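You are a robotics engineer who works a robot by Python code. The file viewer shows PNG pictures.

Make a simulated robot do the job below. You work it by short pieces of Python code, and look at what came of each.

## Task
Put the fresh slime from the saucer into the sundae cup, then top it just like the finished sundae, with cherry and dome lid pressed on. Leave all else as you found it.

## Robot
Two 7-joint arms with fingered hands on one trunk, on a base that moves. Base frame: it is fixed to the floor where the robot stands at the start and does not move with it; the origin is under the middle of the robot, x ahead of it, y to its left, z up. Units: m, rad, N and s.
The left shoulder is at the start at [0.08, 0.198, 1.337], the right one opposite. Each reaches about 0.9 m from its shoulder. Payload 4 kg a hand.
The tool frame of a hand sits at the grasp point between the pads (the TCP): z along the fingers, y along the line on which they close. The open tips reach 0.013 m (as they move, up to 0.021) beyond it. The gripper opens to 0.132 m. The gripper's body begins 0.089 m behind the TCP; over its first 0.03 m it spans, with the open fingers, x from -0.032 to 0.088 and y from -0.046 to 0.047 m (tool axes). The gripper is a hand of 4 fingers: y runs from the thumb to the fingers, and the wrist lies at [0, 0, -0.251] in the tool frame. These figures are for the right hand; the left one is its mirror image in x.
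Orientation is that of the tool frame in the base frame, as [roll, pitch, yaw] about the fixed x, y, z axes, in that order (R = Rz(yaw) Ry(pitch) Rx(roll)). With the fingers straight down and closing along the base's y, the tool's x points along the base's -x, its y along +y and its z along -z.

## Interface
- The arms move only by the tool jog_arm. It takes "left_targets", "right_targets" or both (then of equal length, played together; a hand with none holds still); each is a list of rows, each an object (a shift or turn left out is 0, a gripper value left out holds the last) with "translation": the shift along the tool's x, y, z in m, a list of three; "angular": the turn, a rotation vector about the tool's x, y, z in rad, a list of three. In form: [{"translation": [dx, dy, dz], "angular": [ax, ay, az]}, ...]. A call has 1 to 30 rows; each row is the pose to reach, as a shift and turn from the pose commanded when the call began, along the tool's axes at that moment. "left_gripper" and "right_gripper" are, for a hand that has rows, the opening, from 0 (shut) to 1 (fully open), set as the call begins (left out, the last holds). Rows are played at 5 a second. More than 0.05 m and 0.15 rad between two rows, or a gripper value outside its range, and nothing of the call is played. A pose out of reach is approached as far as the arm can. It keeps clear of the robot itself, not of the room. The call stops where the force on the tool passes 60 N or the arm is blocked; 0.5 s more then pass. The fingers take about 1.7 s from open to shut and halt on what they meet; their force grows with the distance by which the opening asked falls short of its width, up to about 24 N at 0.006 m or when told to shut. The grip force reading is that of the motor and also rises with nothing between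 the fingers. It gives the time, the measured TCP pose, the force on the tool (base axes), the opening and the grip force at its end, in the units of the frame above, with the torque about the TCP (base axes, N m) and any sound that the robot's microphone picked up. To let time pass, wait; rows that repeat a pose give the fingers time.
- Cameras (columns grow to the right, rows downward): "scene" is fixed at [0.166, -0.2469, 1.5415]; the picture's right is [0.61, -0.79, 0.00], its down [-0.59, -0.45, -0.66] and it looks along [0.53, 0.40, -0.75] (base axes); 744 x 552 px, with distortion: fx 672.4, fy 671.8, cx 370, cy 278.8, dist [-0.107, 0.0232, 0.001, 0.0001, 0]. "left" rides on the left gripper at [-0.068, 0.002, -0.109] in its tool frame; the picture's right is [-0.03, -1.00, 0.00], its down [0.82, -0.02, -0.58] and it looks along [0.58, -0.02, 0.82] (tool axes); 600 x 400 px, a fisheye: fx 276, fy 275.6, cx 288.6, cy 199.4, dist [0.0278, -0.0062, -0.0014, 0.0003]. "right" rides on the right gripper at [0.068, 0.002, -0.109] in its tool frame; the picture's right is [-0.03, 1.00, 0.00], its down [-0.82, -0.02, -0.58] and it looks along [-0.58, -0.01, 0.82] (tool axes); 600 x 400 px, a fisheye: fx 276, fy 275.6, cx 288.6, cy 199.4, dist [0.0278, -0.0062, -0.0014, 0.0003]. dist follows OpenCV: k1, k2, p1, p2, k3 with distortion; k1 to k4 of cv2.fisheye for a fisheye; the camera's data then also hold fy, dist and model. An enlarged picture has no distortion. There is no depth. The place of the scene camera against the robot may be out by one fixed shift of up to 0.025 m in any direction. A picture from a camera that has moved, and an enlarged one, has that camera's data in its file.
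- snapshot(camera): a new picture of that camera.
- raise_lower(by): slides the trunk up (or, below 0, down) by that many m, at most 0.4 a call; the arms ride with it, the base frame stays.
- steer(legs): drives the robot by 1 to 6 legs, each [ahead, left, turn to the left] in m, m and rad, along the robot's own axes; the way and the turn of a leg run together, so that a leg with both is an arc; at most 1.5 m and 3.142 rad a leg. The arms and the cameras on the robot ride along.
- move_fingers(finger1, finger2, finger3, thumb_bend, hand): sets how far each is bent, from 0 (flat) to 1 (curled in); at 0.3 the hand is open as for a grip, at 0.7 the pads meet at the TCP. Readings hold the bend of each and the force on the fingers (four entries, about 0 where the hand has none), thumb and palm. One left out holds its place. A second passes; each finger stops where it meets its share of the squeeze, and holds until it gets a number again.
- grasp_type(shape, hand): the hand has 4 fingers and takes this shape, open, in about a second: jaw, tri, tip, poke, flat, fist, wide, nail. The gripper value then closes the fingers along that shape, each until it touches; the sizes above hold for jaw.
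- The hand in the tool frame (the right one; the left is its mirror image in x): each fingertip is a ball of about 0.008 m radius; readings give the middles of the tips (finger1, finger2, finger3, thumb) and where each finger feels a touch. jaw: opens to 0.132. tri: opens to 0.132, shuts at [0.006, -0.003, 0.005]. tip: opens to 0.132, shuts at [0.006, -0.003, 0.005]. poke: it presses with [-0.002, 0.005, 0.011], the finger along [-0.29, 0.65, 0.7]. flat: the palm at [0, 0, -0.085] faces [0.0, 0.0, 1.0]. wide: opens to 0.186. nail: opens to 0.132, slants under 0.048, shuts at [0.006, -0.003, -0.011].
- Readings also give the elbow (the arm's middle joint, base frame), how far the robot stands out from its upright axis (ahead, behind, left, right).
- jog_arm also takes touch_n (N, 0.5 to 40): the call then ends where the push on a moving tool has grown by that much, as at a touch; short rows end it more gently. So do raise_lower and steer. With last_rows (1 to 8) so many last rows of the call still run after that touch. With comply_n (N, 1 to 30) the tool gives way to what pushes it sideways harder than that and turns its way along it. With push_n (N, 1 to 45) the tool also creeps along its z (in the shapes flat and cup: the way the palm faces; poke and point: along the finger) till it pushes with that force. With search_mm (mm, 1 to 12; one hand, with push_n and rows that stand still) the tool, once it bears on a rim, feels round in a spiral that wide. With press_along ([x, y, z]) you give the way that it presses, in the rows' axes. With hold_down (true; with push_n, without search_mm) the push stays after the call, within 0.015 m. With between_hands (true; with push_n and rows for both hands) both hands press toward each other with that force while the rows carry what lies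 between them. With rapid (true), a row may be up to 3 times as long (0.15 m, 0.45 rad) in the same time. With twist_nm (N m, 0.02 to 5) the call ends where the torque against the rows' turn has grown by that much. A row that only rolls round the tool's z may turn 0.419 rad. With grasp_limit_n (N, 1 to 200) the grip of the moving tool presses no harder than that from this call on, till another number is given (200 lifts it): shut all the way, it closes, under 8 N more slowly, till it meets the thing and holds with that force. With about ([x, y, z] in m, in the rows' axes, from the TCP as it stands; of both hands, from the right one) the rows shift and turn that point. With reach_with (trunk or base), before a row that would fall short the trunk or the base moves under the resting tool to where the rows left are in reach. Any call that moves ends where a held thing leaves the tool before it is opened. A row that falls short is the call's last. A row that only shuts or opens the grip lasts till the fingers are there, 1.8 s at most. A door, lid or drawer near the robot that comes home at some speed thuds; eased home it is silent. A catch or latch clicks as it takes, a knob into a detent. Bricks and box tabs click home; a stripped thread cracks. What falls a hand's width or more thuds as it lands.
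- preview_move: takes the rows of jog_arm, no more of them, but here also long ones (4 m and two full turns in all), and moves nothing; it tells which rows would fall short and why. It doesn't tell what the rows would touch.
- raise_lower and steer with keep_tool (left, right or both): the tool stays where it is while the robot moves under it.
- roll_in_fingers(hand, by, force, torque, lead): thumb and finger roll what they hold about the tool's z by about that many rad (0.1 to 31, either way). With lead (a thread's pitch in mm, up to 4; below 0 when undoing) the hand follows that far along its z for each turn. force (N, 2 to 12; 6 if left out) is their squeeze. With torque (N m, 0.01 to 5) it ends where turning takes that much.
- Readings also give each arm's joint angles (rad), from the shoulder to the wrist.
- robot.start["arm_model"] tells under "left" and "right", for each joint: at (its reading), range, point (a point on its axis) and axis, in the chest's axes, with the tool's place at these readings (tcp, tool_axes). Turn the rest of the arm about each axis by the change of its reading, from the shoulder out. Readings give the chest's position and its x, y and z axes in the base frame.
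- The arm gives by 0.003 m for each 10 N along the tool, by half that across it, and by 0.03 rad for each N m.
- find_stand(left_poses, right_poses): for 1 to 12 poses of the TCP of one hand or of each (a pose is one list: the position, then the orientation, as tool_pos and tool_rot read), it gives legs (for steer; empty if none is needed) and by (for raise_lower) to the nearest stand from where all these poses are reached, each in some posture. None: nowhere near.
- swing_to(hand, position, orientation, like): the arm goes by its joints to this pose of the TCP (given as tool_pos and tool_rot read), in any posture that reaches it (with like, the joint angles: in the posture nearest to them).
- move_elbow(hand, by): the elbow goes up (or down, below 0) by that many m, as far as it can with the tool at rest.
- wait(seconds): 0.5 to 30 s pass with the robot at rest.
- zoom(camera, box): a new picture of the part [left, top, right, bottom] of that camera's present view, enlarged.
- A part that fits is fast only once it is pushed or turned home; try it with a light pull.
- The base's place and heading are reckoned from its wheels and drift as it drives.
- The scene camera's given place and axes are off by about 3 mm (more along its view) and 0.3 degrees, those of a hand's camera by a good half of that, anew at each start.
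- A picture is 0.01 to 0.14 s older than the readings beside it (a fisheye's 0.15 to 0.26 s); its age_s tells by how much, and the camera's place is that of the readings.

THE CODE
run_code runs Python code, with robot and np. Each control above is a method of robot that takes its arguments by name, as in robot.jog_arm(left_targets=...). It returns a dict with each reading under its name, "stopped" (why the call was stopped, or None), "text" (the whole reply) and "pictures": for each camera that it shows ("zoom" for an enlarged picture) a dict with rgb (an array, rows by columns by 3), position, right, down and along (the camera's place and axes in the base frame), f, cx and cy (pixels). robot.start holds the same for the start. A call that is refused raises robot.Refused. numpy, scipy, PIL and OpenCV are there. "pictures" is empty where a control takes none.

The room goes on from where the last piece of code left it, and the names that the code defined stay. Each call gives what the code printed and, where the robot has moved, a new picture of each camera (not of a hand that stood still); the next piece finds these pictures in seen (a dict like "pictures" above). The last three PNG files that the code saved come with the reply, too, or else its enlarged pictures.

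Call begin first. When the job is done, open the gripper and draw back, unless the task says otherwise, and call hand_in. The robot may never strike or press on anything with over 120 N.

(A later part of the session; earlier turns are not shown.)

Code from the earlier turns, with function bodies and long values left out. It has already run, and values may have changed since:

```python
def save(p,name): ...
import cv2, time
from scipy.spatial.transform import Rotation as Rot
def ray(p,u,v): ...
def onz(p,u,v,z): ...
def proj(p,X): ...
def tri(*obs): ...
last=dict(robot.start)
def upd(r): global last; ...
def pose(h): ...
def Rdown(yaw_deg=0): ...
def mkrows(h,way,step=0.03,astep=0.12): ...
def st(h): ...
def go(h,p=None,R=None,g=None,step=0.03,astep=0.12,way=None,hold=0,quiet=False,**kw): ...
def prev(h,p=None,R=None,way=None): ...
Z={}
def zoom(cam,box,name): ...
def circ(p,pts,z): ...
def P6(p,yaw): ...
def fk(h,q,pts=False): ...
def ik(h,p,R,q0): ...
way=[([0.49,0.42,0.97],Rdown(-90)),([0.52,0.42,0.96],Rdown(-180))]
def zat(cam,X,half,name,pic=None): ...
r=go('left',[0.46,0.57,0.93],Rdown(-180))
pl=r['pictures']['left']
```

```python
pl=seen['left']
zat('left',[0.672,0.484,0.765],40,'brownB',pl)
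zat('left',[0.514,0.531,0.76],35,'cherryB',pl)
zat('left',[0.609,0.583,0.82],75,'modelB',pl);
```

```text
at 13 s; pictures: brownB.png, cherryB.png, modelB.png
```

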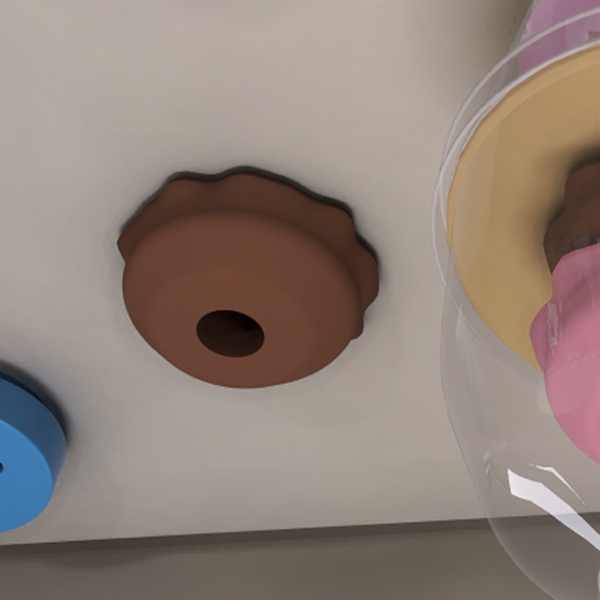

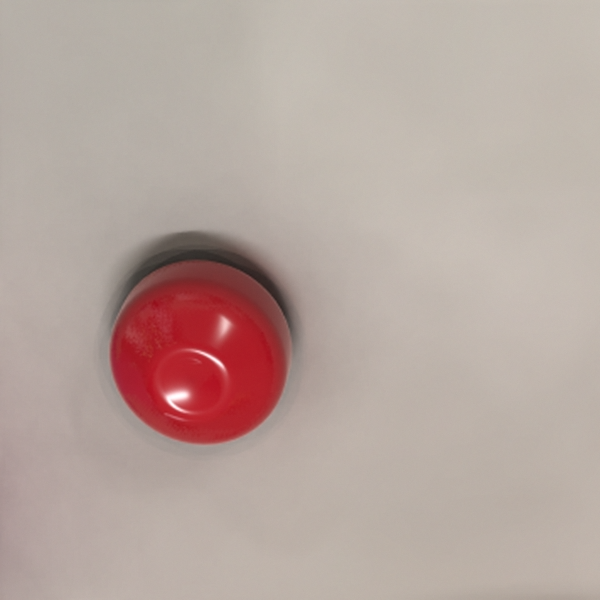

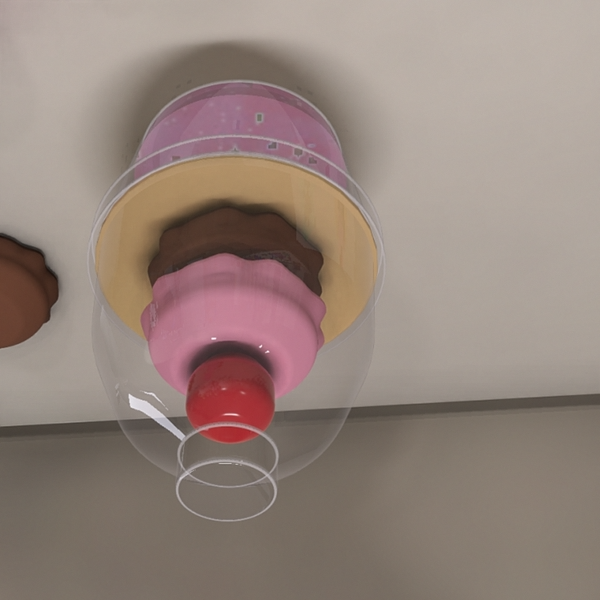

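```python
print('brown hole',tri((Z['brownA'],309.5,352.5),(Z['brownB'],230,333)))
print('cherry top',tri((Z['cherryA'],286,350),(Z['cherryB'],192,382)))
go('left',[0.55,0.30,0.93],Rdown(-180))
pl=robot.snapshot(camera='left')['pictures']['left']
zat('left',[0.613,0.36,0.76],60,'slimeB',pl)
zat('left',[0.655,0.226,0.775],55,'discB',pl)
zat('left',[0.56,0.221,0.765],40,'greenB',pl);
```

```text
brown hole (array([0.68  , 0.4647, 0.7681]), [0.0019, 0.0019])
cherry top (array([0.5191, 0.517 , 0.7765]), [0.0015, 0.0015])
left t 15.5 pos [0.5503, 0.2977, 0.9276] rot [-3.135, -0.002, 0.002] F [0.7, 0.1, -0.6] T [0.06, 0.0, 0.0] w 0.1318 gf 0.1 ff [0.0, 0.0, 0.1, 0.0, 0.0, 0.0] stopped: None
at 16 s; pictures: scene, left, slimeB.png, discB.png, greenB.png
```

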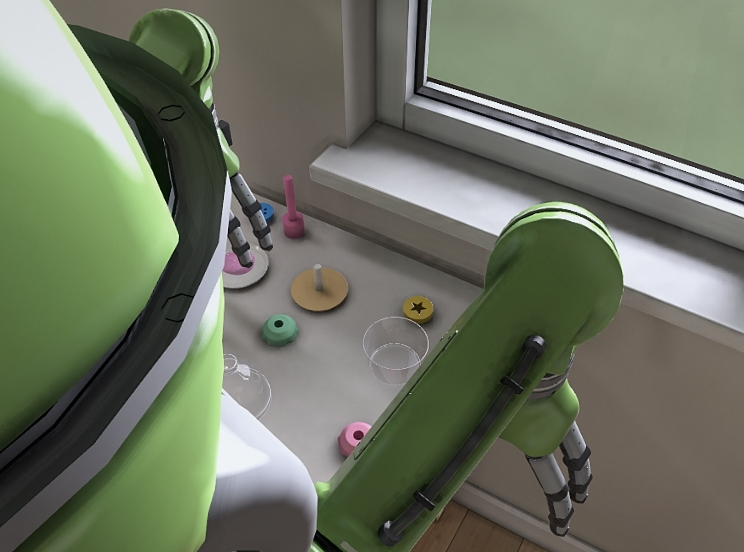

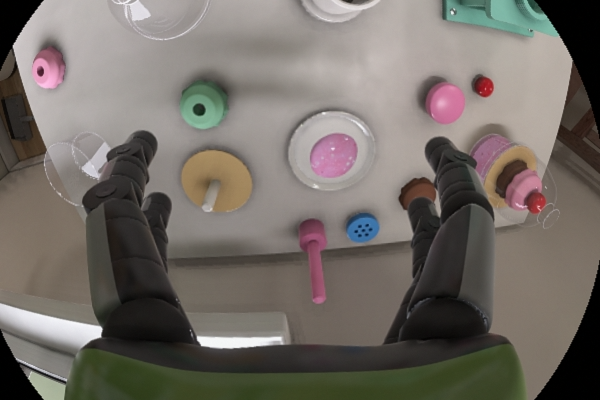

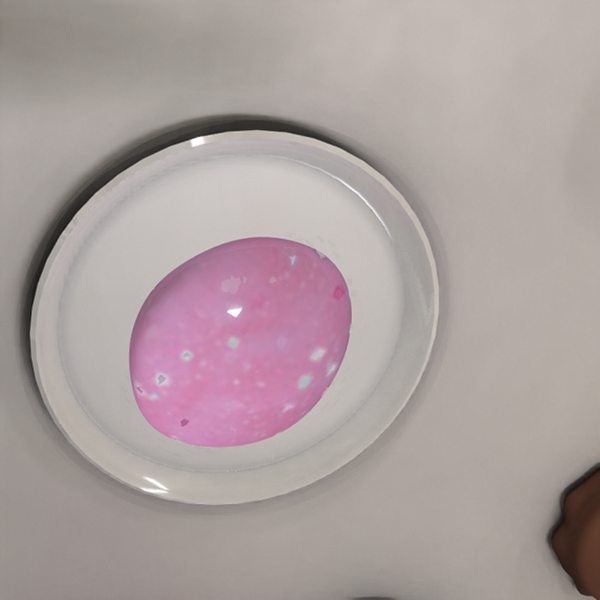

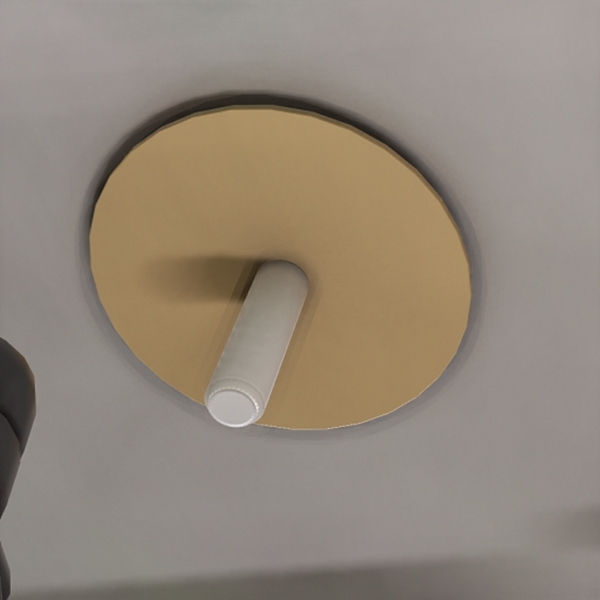

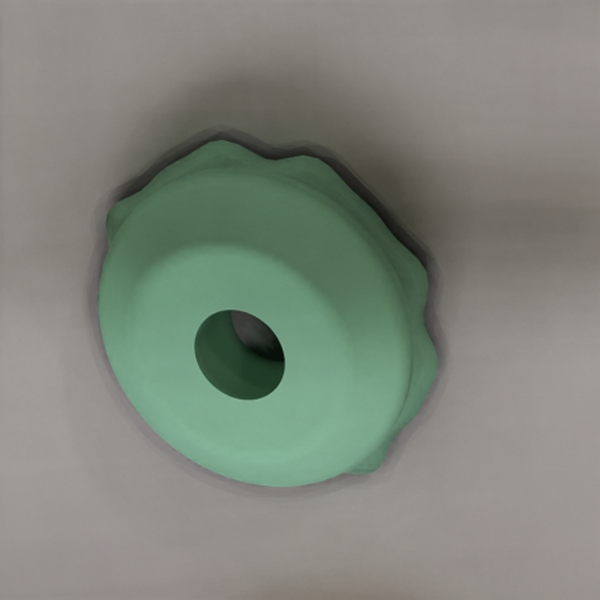

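```python
A,B=Z['slimeA'],Z['slimeB']
for a,b in [((275,338),(232,343)),((376,355),(317,355)),((366,382),(305,381)),((396,291),(339,293)),((246,418),(185,423)),((230,349),(187,355)),((306,275),(231,285)),((336,256),(293,260)),((211,372),(161,379))]:
    print(tri((A,*a),(B,*b)))
rimA=[(90,290),(270,119),(524,335),(340,506),(140,175),(470,205),(470,455),(150,425)]
rimB=[(31,335),(245,131),(439,295),(215,504),(100,188),(380,175),(370,440),(75,445)]
for z in (0.755,0.76,0.765): print(z,circ(A,rimA,z),circ(B,rimB,z))
def outline(p,mask):
    cs,_=cv2.findContours(mask.astype(np.uint8),cv2.RETR_EXTERNAL,cv2.CHAIN_APPROX_NONE)
    return max(cs,key=cv2.contourArea)[:,0,:].astype(float)
for p in (A,B,Z['slime0']):
    im=p['rgb'].astype(int); m=(im[...,0]-im[...,1]>30)&(im[...,2]-im[...,1]>15)
    c=outline(p,m); P=np.array([onz(p,u,v,0.766)[:2] for u,v in c[::5]])
    e=cv2.fitEllipse((P*1000).astype(np.float32)); print(e)
print('peg top',tri((Z['discB'],233,407),(Z['disc0'],402,64)))
```

```text
(array([0.5994, 0.3432, 0.7931]), [0.0027, 0.0027])
(array([0.6042, 0.363 , 0.7895]), [0.0021, 0.0021])
(array([0.6095, 0.3608, 0.7917]), [0.0021, 0.0021])
(array([0.5924, 0.3672, 0.783 ]), [0.002, 0.002])
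(array([0.6184, 0.3348, 0.794 ]), [0.0029, 0.0029])
(array([0.602 , 0.3337, 0.7936]), [0.0028, 0.0028])
(array([0.596 , 0.3457, 0.77  ]), [0.0027, 0.0027])
(array([0.5844, 0.3557, 0.7841]), [0.0022, 0.0022])
(array([0.6082, 0.3287, 0.7928]), [0.003, 0.003])
0.755 (array([0.6137, 0.3415, 0.0497]), np.float64(0.00041425778628859794)) (array([0.6184, 0.3509, 0.0503]), np.float64(0.0005326019210286984))
0.76 (array([0.6111, 0.3427, 0.0489]), np.float64(0.000407690605106141)) (array([0.616 , 0.3499, 0.0494]), np.float64(0.0005231786740878888))
0.765 (array([0.6085, 0.3439, 0.0481]), np.float64(0.00040112342402766343)) (array([0.6136, 0.3489, 0.0485]), np.float64(0.0005137554270821312))
((611.8475341796875, 342.6853332519531), (50.60582733154297, 58.43955993652344), 51.23594665527344)
((616.7098388671875, 350.5023498535156), (51.06254196166992, 57.46026611328125), 60.86714553833008)
((613.808349609375, 360.9201354980469), (54.590675354003906, 56.104244232177734), 27.7064151763916)
peg top (array([0.648 , 0.2186, 0.821 ]), [0.001, 0.001])
at 16 s; pictures: none, as the robot has not moved
```

```python
def cam(p): return {k:(np.round(v,4).tolist() if isinstance(v,np.ndarray) else v) for k,v in p.items() if k!='rgb'}
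print(cam(Z['slimeB']))
r=upd(robot.wait(seconds=1.0)); st('left'); print(r['text'])
zat('left',[0.613,0.36,0.76],60,'slimeB2',pl)
print(cam(Z['slimeB2']))
a=cv2.cvtColor(Z['slimeB']['rgb'],cv2.COLOR_RGB2GRAY).astype(np.float32);b=cv2.cvtColor(Z['slimeB2']['rgb'],cv2.COLOR_RGB2GRAY).astype(np.float32)
print(cv2.phaseCorrelate(a,b))
```

```text
{'position': [0.483, 0.2958, 1.0376], 'right': [-0.0251, 0.9997, 0.0053], 'down': [0.8149, 0.0174, 0.5793], 'along': [0.5791, 0.0189, -0.8151], 'f': 1244.7, 'cx': 30.9, 'cy': 544.6, 'age_s': 0.203}
left t 16.5 pos [0.5503, 0.2979, 0.9276] rot [-3.136, -0.001, -0.001] F [-0.5, -0.4, -0.1] T [0.02, 0.0, -0.02] w 0.1318 gf 0.0 ff [0.0, 0.0, 0.0, 0.0, 0.0, 0.0] stopped: None
clock: 16.5
left_tool_pos: [0.5503, 0.2979, 0.9276]
left_tool_rot: [-3.136, -0.001, -0.001]
left_wrist_force: [-0.5, -0.4, -0.1]
left_mean force: [0.09, 0.3, -0.14]
left_ft_torque: [0.02, 0.0, -0.02]
left_gripper_width: 0.1318
left_grip_force: 0.0
left_shape: jaw
left_bend: [0.3, 0.3, 0.3, 0.3]
left_finger forces: [0.0, 0.0, 0.0, 0.0, 0.0, 0.0]
left_fingertips: [[-0.0182, 0.0738, 0.0051], [0.0184, 0.0733, 0.0054], [0.0176, -0.0745, 0.0051], [-0.0173, -0.0744, 0.0049]]
left_joint angles: [0.101, -0.267, 0.918, 1.337, 1.08, -2.627, -0.592]
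left_elbow: [0.2537, 0.2679, 1.0898]
right_tool_pos: [0.4633, -0.1692, 0.97]
right_tool_rot: [-3.142, -0.002, -3.138]
right_wrist_force: [-0.2, -0.1, 0.2]
right_mean force: [-0.19, 0.17, 0.16]
right_ft_torque: [0.01, 0.03, -0.03]
right_gripper_width: 0.1319
right_grip_force: 0.1
right_shape: jaw
right_bend: [0.3, 0.3, 0.3, 0.3]
right_finger forces: [0.0, 0.1, 0.1, 0.0, 0.0, 0.0]
right_fingertips: [[0.0179, 0.0737, 0.0051], [-0.017, 0.0739, 0.0049], [-0.0168, -0.0741, 0.0055], [0.0177, -0.0743, 0.0054]]
right_joint angles: [0.112, -0.82, 1.398, 1.426, 2.016, 2.672, 0.333]
right_elbow: [0.1706, -0.1391, 1.1261]
trunk travel left (down, up): [-0.772, 0.068]
robot x, y, heading: [0.0908, 0.0631, 0.004]
stands out: [0.52, 0.275, 0.321, 0.313]
chest position: [0.0937, 0.0608, 1.3625]
chest axes: [[1.0, 0.0033, -0.0014], [-0.0033, 1.0, 0.0], [0.0014, 0.0, 1.0]]
{'position': [0.4831, 0.2961, 1.0375], 'right': [-0.0245, 0.9997, 0.0043], 'down': [0.8148, 0.0175, 0.5794], 'along': [0.5793, 0.0178, -0.8149], 'f': 1244.7, 'cx': 30.9, 'cy': 544.6, 'age_s': 0.232}
((1.5667758342259503, -0.6015885565997223), 0.9612453316794501)
at 17 s; pictures: scene, slimeB2.png
```

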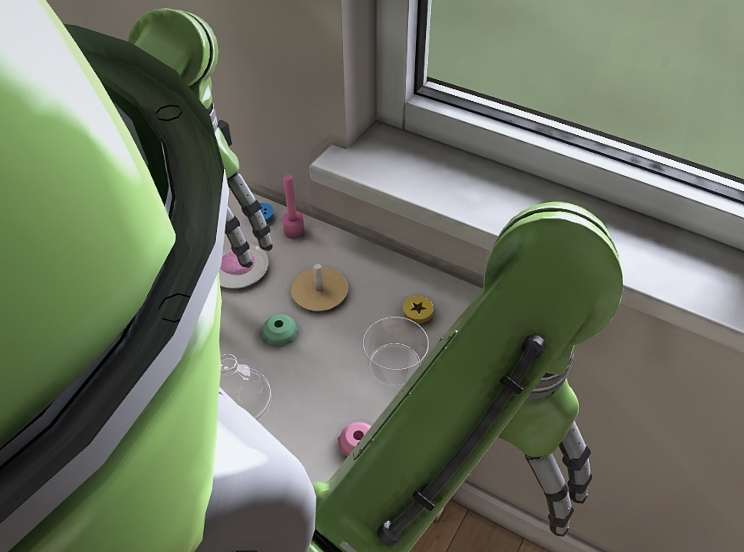

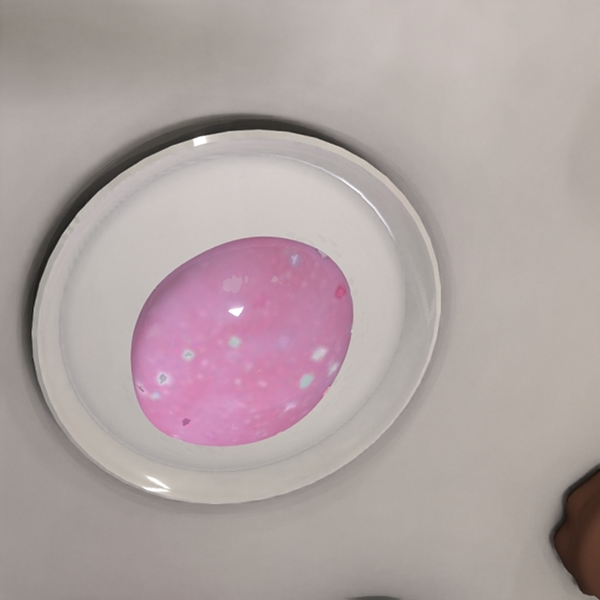

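```python
def Rtilt(yaw,tilt):  # tilt the fingers the way the camera looks
    return Rdown(yaw)@Rot.from_euler('y',-tilt,degrees=True).as_matrix()
Rr=Rtilt(90,40); print(Rr)
prev('right',way=[([0.52,-0.2,0.95],Rdown(45)),([0.60,-0.17,0.86],Rr)])
r=robot.find_stand(right_poses=[[0.60,-0.17,0.86]+Rot.from_matrix(Rr).as_euler('xyz').tolist()]); print(r['text'])
ch=np.array(last['chest position'])
q,e=ik('right',np.array([0.60,-0.17,0.86])-ch,Rr,np.array(last['right_joint angles'])); print(q,e); print(fk('right',q,True)[2]+ch)
```

```text
[[-0.     -1.      0.    ]
 [-0.766   0.      0.6428]
 [-0.6428  0.     -0.766 ]]
every row is in reach
right fingertips at the last pose, as now bent (base frame): [[0.526, -0.179, 0.844], [0.526, -0.151, 0.867], [0.674, -0.151, 0.867], [0.674, -0.179, 0.844]]
legs: []
by: -0.1
[ 0.422   0.5034 -0.2113  1.3648  2.8323  2.473  -1.244 ] 0.003954725684708974
[[ 0.172  -0.1376  1.4627]
 [ 0.1721 -0.1375  1.3626]
 [ 0.2461 -0.1706  1.2156]
 [ 0.3219 -0.2045  1.0651]
 [ 0.4135 -0.2456  1.0377]
 [ 0.6021 -0.3303  1.0558]
 [ 0.6012 -0.2859  1.0017]]
at 17 s; pictures: scene
```

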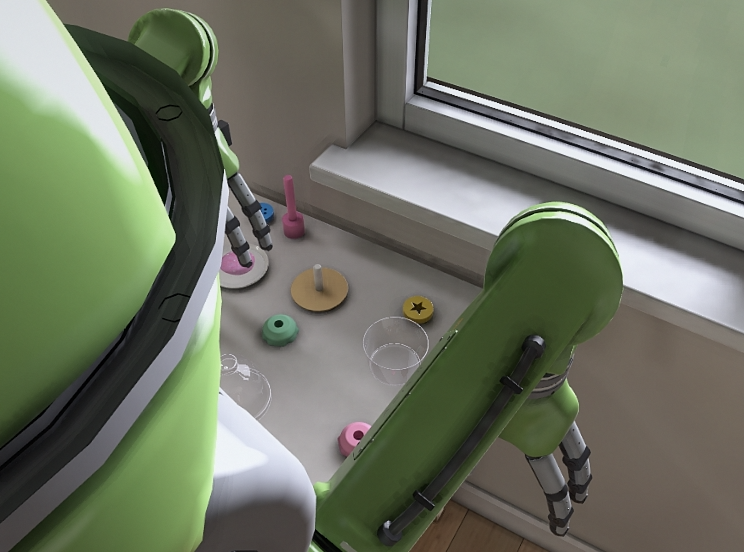

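```python
go('right',way=[([0.52,-0.2,0.95],Rdown(45)),([0.60,-0.17,0.86],Rr)],hold=1)
print(last['right_joint angles'],last['chest position']); st('left')
```

```text
right t 21.2 pos [0.5995, -0.1672, 0.8614] rot [3.14, 0.7, -1.572] F [-0.2, -0.3, -0.4] T [-0.02, 0.01, -0.01] w 0.1319 gf 0.1 ff [0.0, 0.0, 0.0, 0.0, 0.1, 0.1] stopped: None
[0.428, 0.12, 0.628, 0.902, 2.869, 2.443, -1.225] [0.0945, 0.0597, 1.3323]
left t 21.2 pos [0.5502, 0.2977, 0.9279] rot [-3.135, -0.001, -0.001] F [0.4, -0.3, 0.0] T [0.02, 0.01, 0.0] w 0.1318 gf 0.0 ff [0.1, 0.1, 0.1, 0.0, 0.0, 0.1] stopped: None
at 21 s; pictures: scene, right
```

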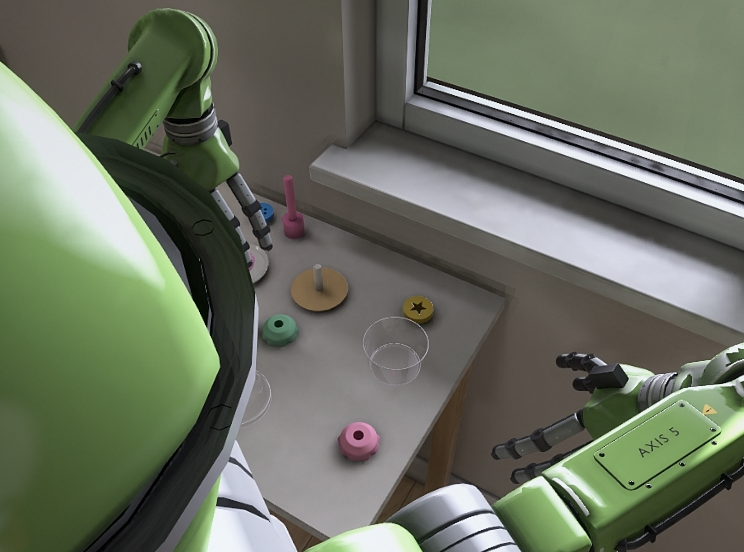

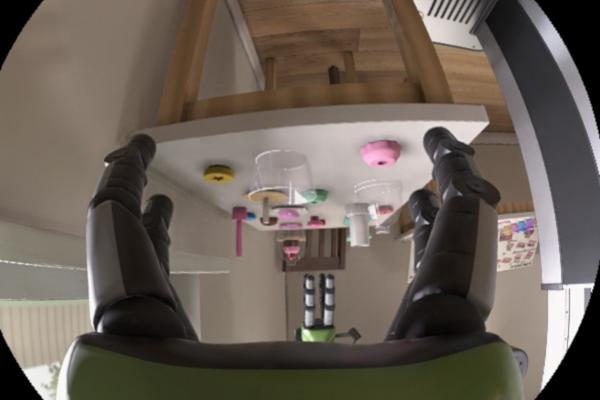

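```python
def flip(p):
    q=dict(p); H,W=p['rgb'].shape[:2]
    q['rgb']=np.ascontiguousarray(p['rgb'][::-1,::-1]); q['right']=-np.array(p['right']); q['down']=-np.array(p['down']); q['cx']=W-1-p['cx']; q['cy']=H-1-p['cy']; return q
def zoom(cam,box,name):
    r=robot.zoom(camera=cam,box=list(box)); p=r['pictures']['zoom']
    if cam!='scene': p=flip(p)
    save(p,name+'.png'); Z[name]=p; return p
zoom('right',[235,135,335,235],'sideCup')
zoom('right',[255,195,325,265],'sideSlime')
zoom('right',[340,125,440,225],'sidePink');
```

```text
at 21 s; pictures: sideCup.png, sideSlime.png, sidePink.png
```

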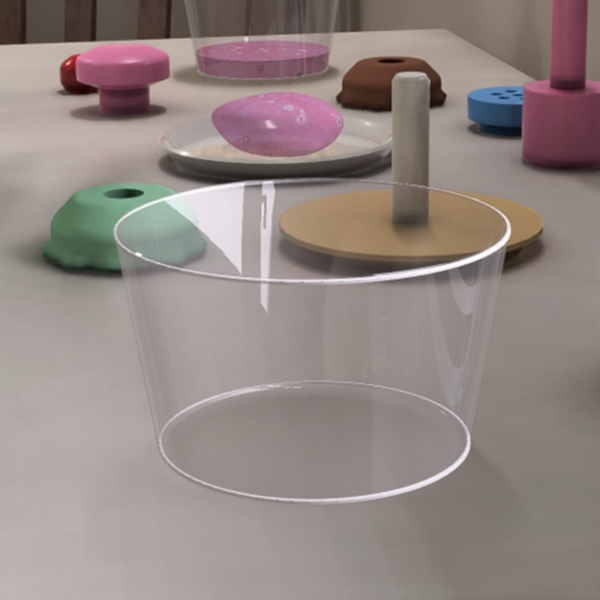

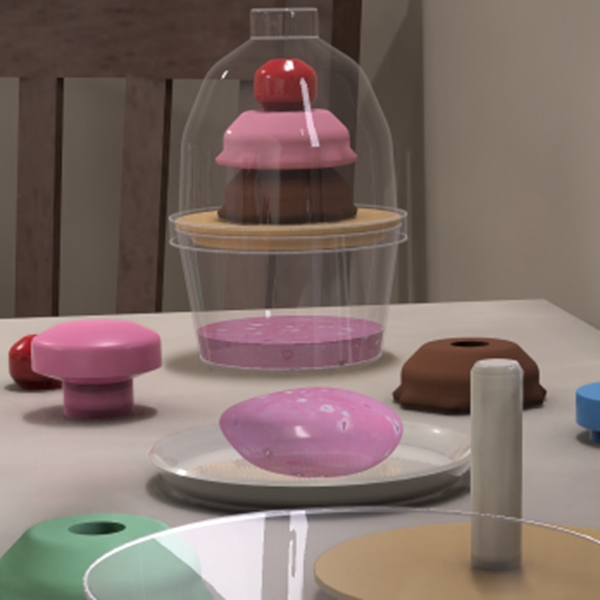

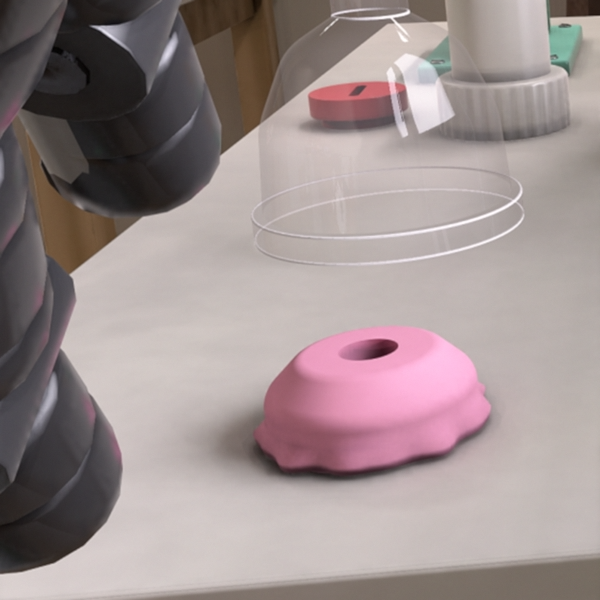

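```python
go('left',[0.55,0.12,0.92],Rdown(-180),g=0.3,hold=3)
print(last['left_fingertips'],last['left_joint angles'])
go('left',[0.55,0.12,0.82],Rdown(-180),hold=1)
```

```text
left t 24.1 pos [0.5494, 0.1224, 0.9196] rot [3.141, 0.001, 0.0] F [-0.2, 0.7, 0.9] T [-0.04, -0.05, 0.0] w 0.0395 gf 0.0 ff [0.0, 0.0, 0.1, 0.0, 0.1, 0.1] stopped: None
[[-0.018, 0.0276, 0.0049], [0.0183, 0.0283, 0.005], [0.0185, -0.027, 0.0049], [-0.0185, -0.0287, 0.0052]] [-0.347, -0.354, 1.302, 0.956, 0.946, -2.447, -0.281]
left t 25.4 pos [0.5492, 0.121, 0.8209] rot [3.141, 0.003, 0.0] F [0.1, 0.2, -1.0] T [0.0, 0.01, -0.03] w 0.0395 gf 0.1 ff [0.0, 0.1, 0.0, 0.0, 0.0, 0.0] stopped: None
at 25 s; pictures: scene, left
```

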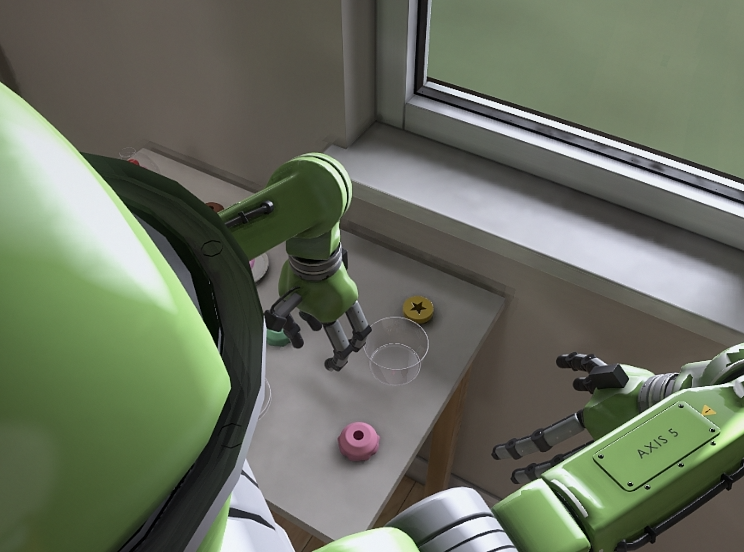

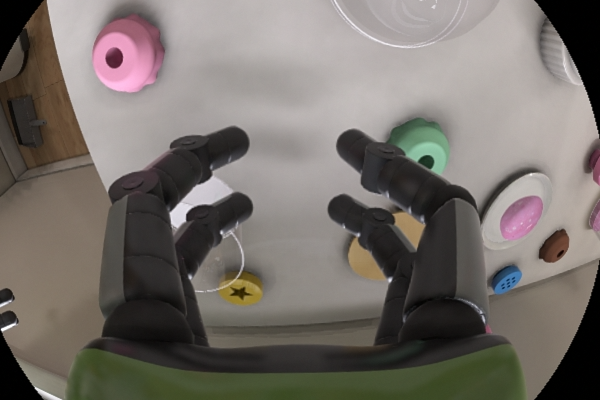

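```python
pl=seen['left']; p0,R0=pose('left')
def intool(p,u,v,axis,val,h='left'):
    p0,R0=pose(h); o,d=ray(p,u,v); o=R0.T@(o-p0); d=R0.T@d
    return o+d*(val-o[axis])/d[axis]
for nm,uv in [('tip',(234,141)),('tipR',(352,144)),('j1',(190,143)),('j2',(135,186)),('outer',(108,190)),('j1R',(383,150)),('outerR',(478,205))]:
    print(nm,intool(pl,*uv,0,-0.018),intool(pl,*uv,0,-0.027))
print('tips proj',proj(pl,[p0+R0@np.array(t) for t in last['left_fingertips']]))
print('pink',onz(pl,114,57,0.772),'green',onz(pl,426,162,0.772),'dome',circ(pl,[(333,0),(360,31),(410,46),(450,33),(467,0)],0.752))
zoom('left',[200,100,390,260],'tips40');
```

```text
tip [-0.018   0.0271  0.0091] [-0.027   0.0228 -0.0118]
tipR [-0.018  -0.0285  0.0094] [-0.027  -0.0229 -0.0116]
j1 [-0.018   0.0483  0.0073] [-0.027   0.0403 -0.0134]
j2 [-0.018   0.0587 -0.0309] [-0.027   0.0488 -0.0448]
outer [-0.018   0.0698 -0.0338] [-0.027   0.0579 -0.0472]
j1R [-0.018  -0.0426  0.0045] [-0.027  -0.0346 -0.0156]
outerR [-0.018  -0.07   -0.0382] [-0.027  -0.0572 -0.0508]
tips proj [[231.3614 144.6571]
 [235.8327 208.17  ]
 [341.4133 209.9648]
 [354.3921 146.7139]]
pink [0.4883 0.0114 0.772 ] green [0.5575 0.2154 0.772 ] dome (array([0.436 , 0.1863, 0.049 ]), np.float64(0.0009665634912323778))
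at 25 s; pictures: tips40.png
```

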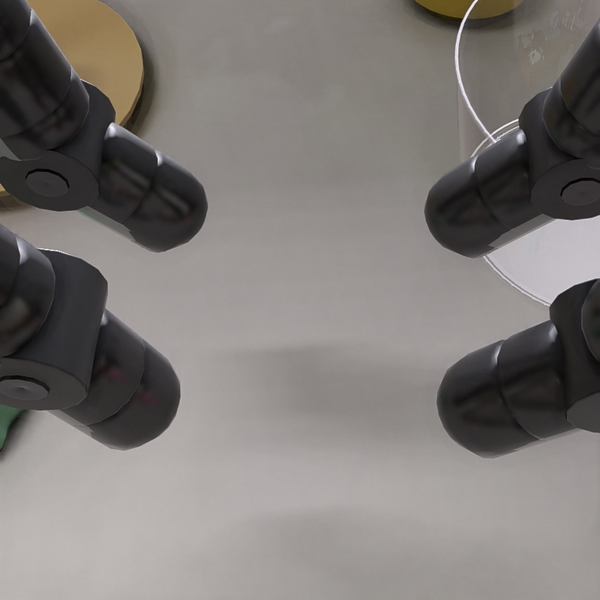

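```python
print('tips proj',proj(Z['tips40'],[p0+R0@np.array(t) for t in last['left_fingertips']]))
go('left',[0.528,0.115,0.80],Rdown(-180),g=0.2,hold=2)
r=go('left',[0.528,0.115,0.750],Rdown(-180),step=0.003,touch_n=2.0)
print(last['left_fingertips'])
zoom('right',[270,120,410,260],'touch');
```

```text
tips proj [[492.0243 398.5089]
 [476.4673 208.9402]
 [165.5719 203.643 ]
 [123.9513 392.905 ]]
left t 26.7 pos [0.5285, 0.115, 0.7996] rot [3.141, 0.001, 0.0] F [-0.2, -0.2, -0.2] T [-0.01, 0.01, -0.03] w 0.0253 gf 0.1 ff [0.0, 0.1, 0.1, 0.1, 0.0, 0.0] stopped: None
left t 29.3 pos [0.5278, 0.1122, 0.7739] rot [3.141, 0.001, 0.0] F [0.5, -0.8, 0.6] T [0.04, -0.01, 0.0] w 0.0263 gf 0.0 ff [0.1, 0.0, 0.0, 0.1, 0.9, 0.0] stopped: stopped in row 11 (left hand): the force on the tool changed by as much as was asked; the commanded pose now lies on the row's line, as far along as the tool got
[[-0.0175, 0.0201, 0.0049], [0.017, 0.0211, 0.005], [0.0182, -0.0215, 0.0048], [-0.0177, -0.0205, 0.0054]]
at 29 s; pictures: scene, left, touch.png
```

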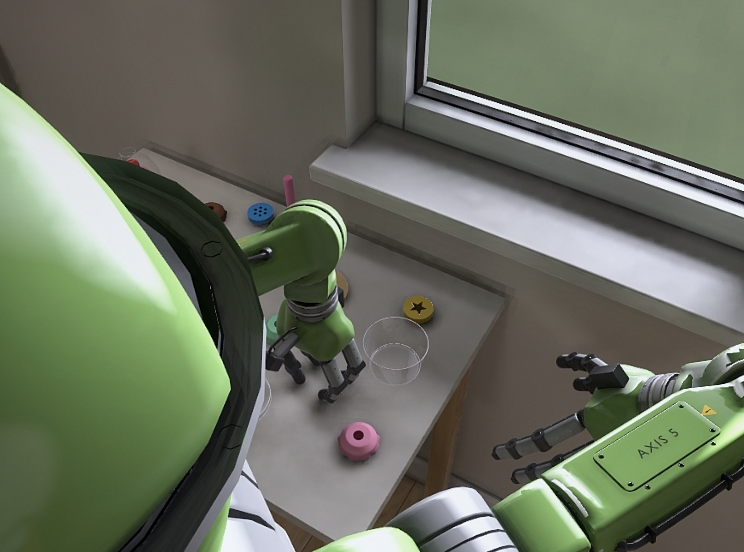

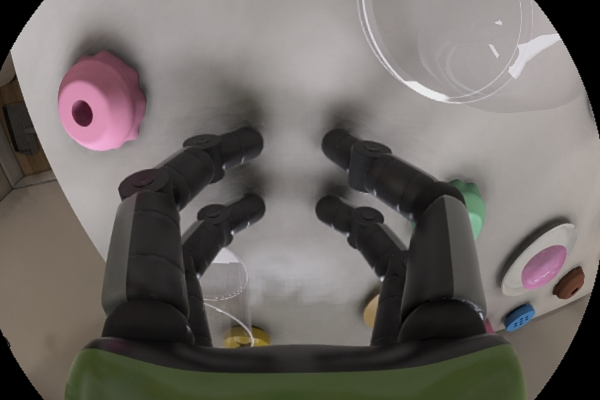

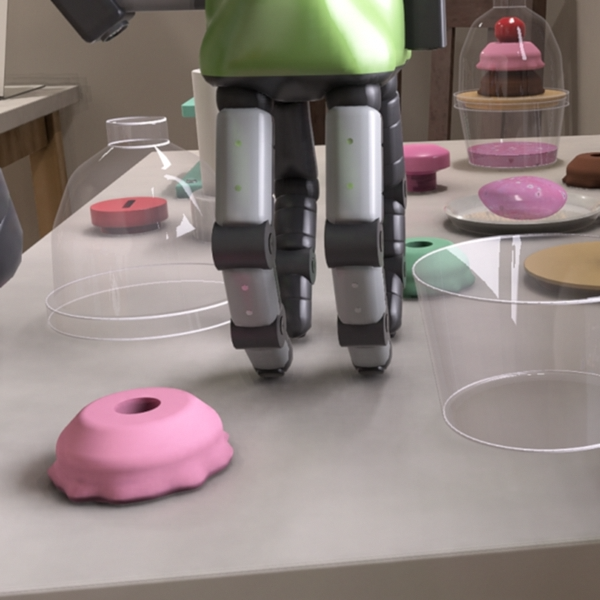

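```python
r=go('left',[0.5278,0.1122,0.770],Rdown(-180),step=0.0005,touch_n=3.0)
r=upd(robot.wait(seconds=0.5)); st('left'); print(r['left_mean force'])
pT=robot.snapshot(camera='left')['pictures']['left']; poseT=pose('left')
go('left',[0.53,0.115,0.90],Rdown(-180))
```

```text
left t 30.4 pos [0.5295, 0.1115, 0.7749] rot [3.141, 0.001, 0.0] F [0.1, 0.3, -0.1] T [-0.02, -0.01, 0.01] w 0.0272 gf 0.1 ff [0.0, 0.1, 0.1, 0.0, 0.0, 0.0] stopped: stopped in row 3 (left hand): the force on the tool changed by as much as was asked; the commanded pose now lies on the row's line, as far along as the tool got
left t 30.9 pos [0.5297, 0.1115, 0.7747] rot [3.141, 0.001, 0.0] F [0.7, -0.2, 0.7] T [0.01, -0.06, -0.02] w 0.0273 gf 0.1 ff [0.0, 0.2, 0.2, 0.0, 0.1, 0.0] stopped: None
[-0.43, -0.19, 0.37]
left t 32.4 pos [0.5279, 0.1166, 0.8996] rot [3.14, -0.003, -0.002] F [-0.2, -0.5, -0.7] T [-0.03, 0.04, -0.02] w 0.0273 gf 0.1 ff [0.1, 0.0, 0.0, 0.0, 0.1, 0.0] stopped: None
at 32 s; pictures: scene, left
```

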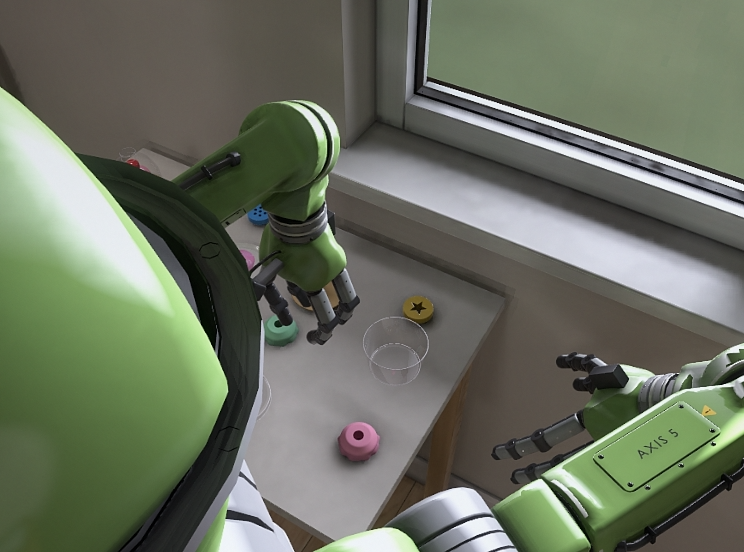

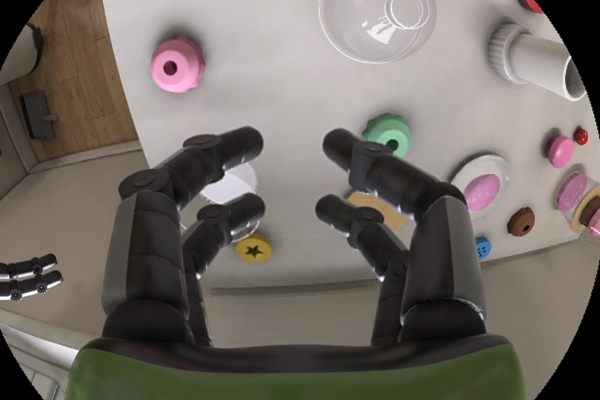

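```python
TZ=0.761
cmd={'left':pose('left'),'right':pose('right')}
def mkrows(h,way,step=0.03,astep=0.12):
    p0,R0=cmd[h]; rows=[]; pc,Rc=p0,R0
    for p,R in way:
        p=pc if p is None else np.array(p,float); R=Rc if R is None else R
        rv=Rot.from_matrix(Rc.T@R).as_rotvec()
        n=int(max(1,np.ceil(np.linalg.norm(p-pc)/step-1e-6),np.ceil(np.linalg.norm(rv)/astep-1e-6)))
        for i in range(1,n+1):
            pi=pc+(p-pc)*i/n; Ri=Rc@Rot.from_rotvec(rv*i/n).as_matrix()
            rows.append({'translation':(R0.T@(pi-p0)).tolist(),'angular':Rot.from_matrix(R0.T@Ri).as_rotvec().tolist()})
        pc,Rc=p,R
    return rows,(pc,Rc)
def go(h,p=None,R=None,g=None,step=0.03,astep=0.12,way=None,hold=0,quiet=False,d=None,**kw):
    if d is not None: p=cmd[h][0]+np.array(d,float)
    rows,end=mkrows(h,way if way is not None else [(p,R)],step,astep)
    rows+= [rows[-1]]*hold
    assert len(rows)<=30,len(rows)
    a={h+'_targets':rows}
    if g is not None: a[h+'_gripper']=g
    r=upd(robot.jog_arm(**a,**kw))
    extra=[l for l in r['text'].split('\n') if any(w in l for w in ('reach','sound','heard','click','thud','search','sank','touches','felt','snap'))]
    if r['stopped'] or 'push_n' in kw or 'comply_n' in kw or any('out of reach' in l for l in extra): cmd[h]=pose(h)
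    else: cmd[h]=end
    if not quiet: st(h)
    for l in extra: print('  !',l)
    return r
def prev(h,p=None,R=None,way=None):
    rows,_=mkrows(h,way if way is not None else [(p,R)],0.05,0.15)
    r=robot.preview_move(**{h+'_targets':rows}); print(r['text'])
def snap(c): return robot.snapshot(camera=c)['pictures'][c]
def sundae_side(name,X,half=45): return zat('right',X,half,name)
go('left',[0.61,0.347,0.90],Rdown(-180),g=0.55)
go('left',[0.61,0.347,0.84],Rdown(-180),hold=2)
pl=snap('left')
zat('left',[0.61,0.347,0.775],95,'slimeC',pl)
zat('right',[0.61,0.347,0.80],45,'slimeCs');
```

```text
left t 35.2 pos [0.6116, 0.3466, 0.9004] rot [3.14, -0.001, -0.002] F [0.4, 0.4, 1.0] T [-0.02, 0.01, -0.01] w 0.0712 gf 0.1 ff [0.1, 0.0, 0.0, 0.0, 0.1, 0.1] stopped: None
left t 36.2 pos [0.6114, 0.3478, 0.8418] rot [3.14, -0.001, -0.002] F [-0.1, -0.1, 0.0] T [0.0, -0.06, 0.05] w 0.0712 gf 0.0 ff [0.0, 0.1, 0.0, 0.0, 0.0, 0.1] stopped: None
at 36 s; pictures: scene, left, slimeC.png, slimeCs.png
```

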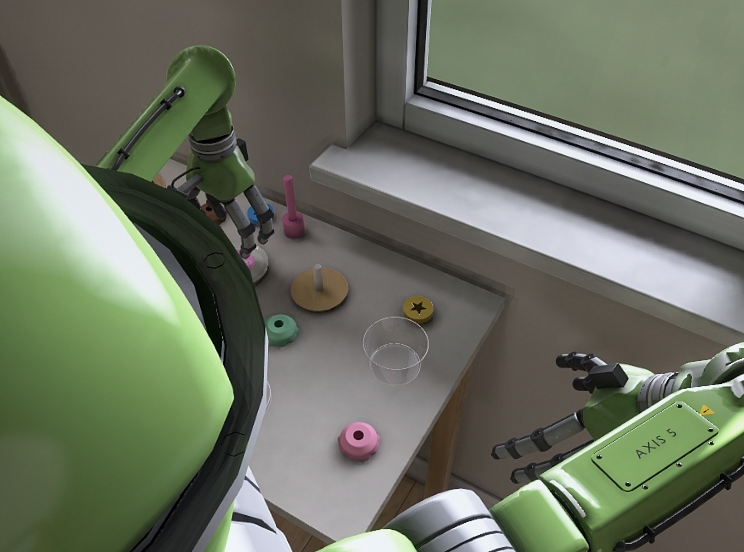

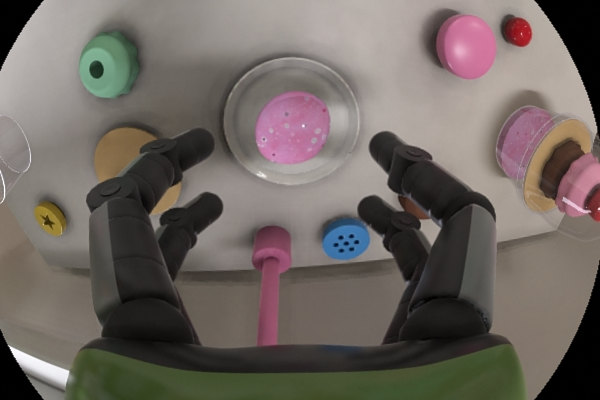

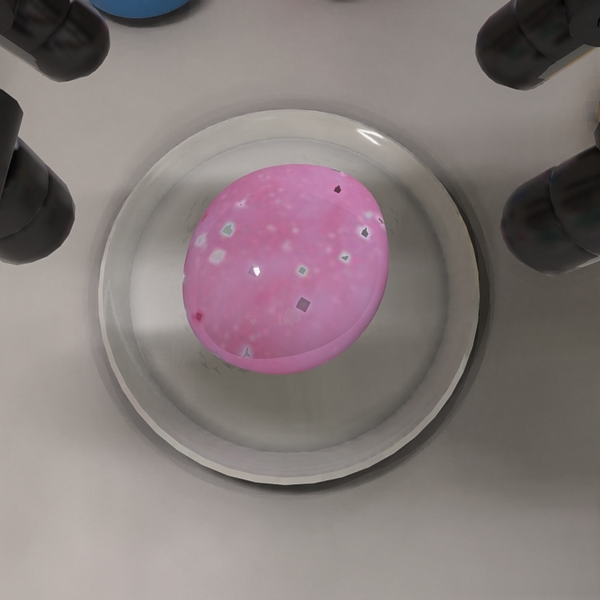

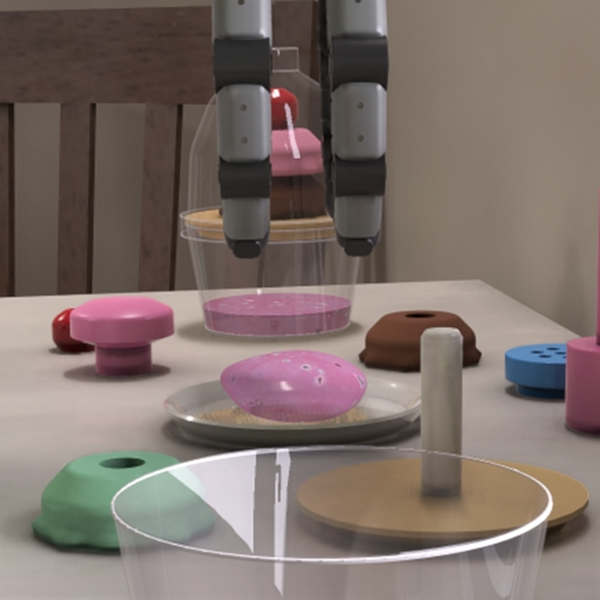

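```python
p=Z['slimeC']
rim=[(99,300),(290,109),(479,295),(285,484),(158,157),(420,157),(428,420),(150,430)]
for z in (0.767,0.77,0.773): print(z,circ(p,rim,z))
im=p['rgb'].astype(int); m=(im[...,0]-im[...,1]>30)&(im[...,2]-im[...,1]>15)
c=outline(p,m)
for z in (0.775,0.779,0.783):
    P=np.array([onz(p,u,v,z)[:2] for u,v in c[::5]]); print(z,cv2.fitEllipse((P*1000).astype(np.float32)))
q=Z['slimeCs']
def ony(p,u,v,y):
    o,d=ray(p,u,v); return o+d*(y-o[1])/d[1]
for nm,uv in [('L',(220,383)),('R',(367,383)),('top',(295,351)),('bot',(295,421)),('rimL',(164,403))]: print(nm,ony(q,*uv,0.347))
print('tips',ony(q,245,236,0.304),ony(q,357,236,0.304))
```

```text
0.767 (array([0.6118, 0.3495, 0.0487]), np.float64(0.0005552307602455578))
0.77 (array([0.6107, 0.3494, 0.0479]), np.float64(0.0005462123938268157))
0.773 (array([0.6096, 0.3494, 0.0471]), np.float64(0.0005371940272461129))
0.775 ((611.086669921875, 349.6954345703125), (49.211002349853516, 55.68100357055664), 60.21128463745117)
0.779 ((609.5657348632812, 349.6004638671875), (48.097007751464844, 54.42053985595703), 60.2112922668457)
0.783 ((608.0447998046875, 349.5054931640625), (46.98299789428711, 53.16007995605469), 60.21127700805664)
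L [0.5804 0.347  0.7727]
R [0.6339 0.347  0.7715]
top [0.6079 0.347  0.7839]
bot [0.6074 0.347  0.758 ]
rimL [0.5598 0.347  0.7658]
tips [0.5914 0.304  0.8309] [0.6286 0.304  0.8301]
at 36 s; pictures: none, as the robot has not moved
```

```python
off=pose('left')[0]-cmd['left'][0]; print(off)
go('left',np.array([0.610,0.3495,0.805])-off,Rdown(-180),g=0.44,hold=2)
go('left',np.array([0.610,0.3495,0.780])-off,step=0.004,touch_n=2.0)
pl=snap('left')
zat('left',[0.61,0.3495,0.775],115,'slimeD',pl)
zat('right',[0.61,0.347,0.79],40,'slimeDs');
```

```text
[0.0014 0.0008 0.0018]
left t 37.2 pos [0.6107, 0.3479, 0.8071] rot [3.14, -0.001, -0.002] F [1.4, 0.2, -0.1] T [-0.02, 0.01, -0.01] w 0.0573 gf 0.0 ff [0.1, 0.0, 0.1, 0.0, 0.1, 0.1] stopped: None
left t 39.2 pos [0.6084, 0.3477, 0.7839] rot [3.141, 0.0, 0.001] F [-0.4, 0.0, 0.5] T [0.03, 0.01, -0.01] w 0.0578 gf 0.0 ff [0.0, 0.1, 0.0, 0.1, 0.2, 0.0] stopped: stopped in row 7 (left hand): the force on the tool changed by as much as was asked; the commanded pose now lies on the row's line, as far along as the tool got
at 39 s; pictures: scene, left, slimeD.png, slimeDs.png
```

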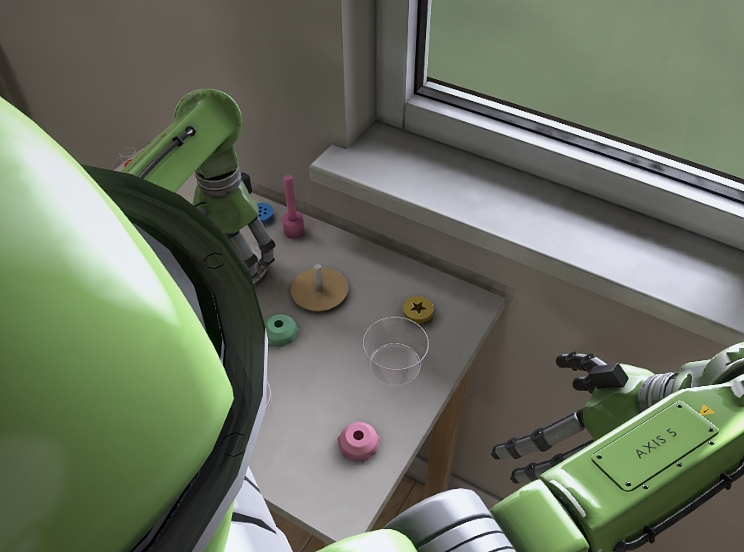

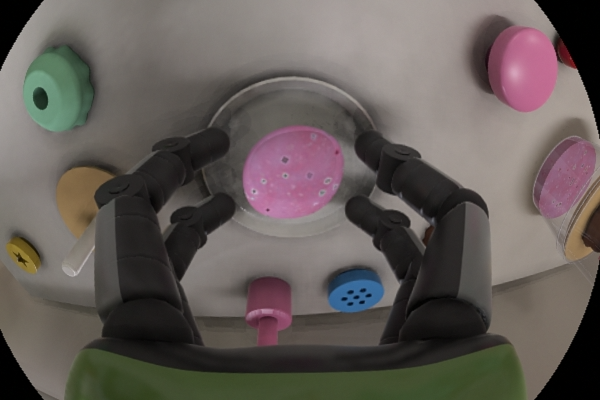

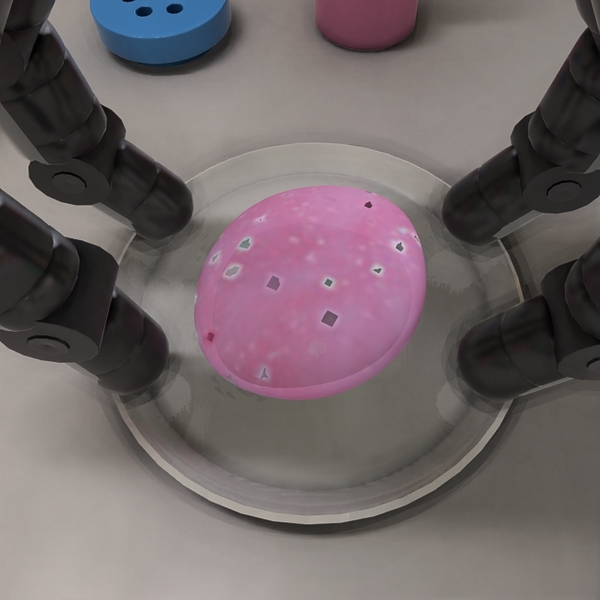

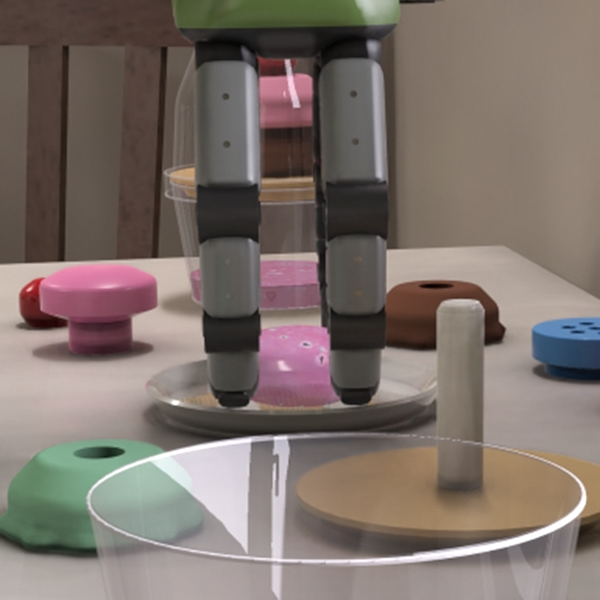

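```python
go('left',[0.6095,0.3495,0.786],Rdown(-180),g=0.365,hold=3)
go('left',[0.6095,0.3495,0.775],step=0.002,touch_n=2.0)
print(last['left_fingertips'])
pl=snap('left')
zat('left',[0.61,0.3495,0.775],115,'slimeD',pl)
zat('right',[0.61,0.347,0.79],40,'slimeDs');
```

```text
left t 40.2 pos [0.6092, 0.3494, 0.7857] rot [3.14, -0.002, 0.0] F [0.9, 0.3, -0.4] T [-0.01, -0.01, -0.02] w 0.0473 gf 0.0 ff [0.0, 0.1, 0.0, 0.0, 0.1, 0.0] stopped: None
left t 41.9 pos [0.6101, 0.3495, 0.7818] rot [3.14, -0.002, 0.0] F [0.2, -0.6, -0.8] T [0.0, -0.01, 0.01] w 0.0476 gf 0.0 ff [0.0, 0.0, 0.0, 0.0, 0.0, 0.0] stopped: stopped in row 6 (left hand): the force on the tool changed by as much as was asked; the commanded pose now lies on the row's line, as far along as the tool got
[[-0.0178, 0.0317, 0.005], [0.0183, 0.0321, 0.0046], [0.0181, -0.0317, 0.0048], [-0.0181, -0.0319, 0.0044]]
at 42 s; pictures: scene, left, slimeD.png, slimeDs.png
```

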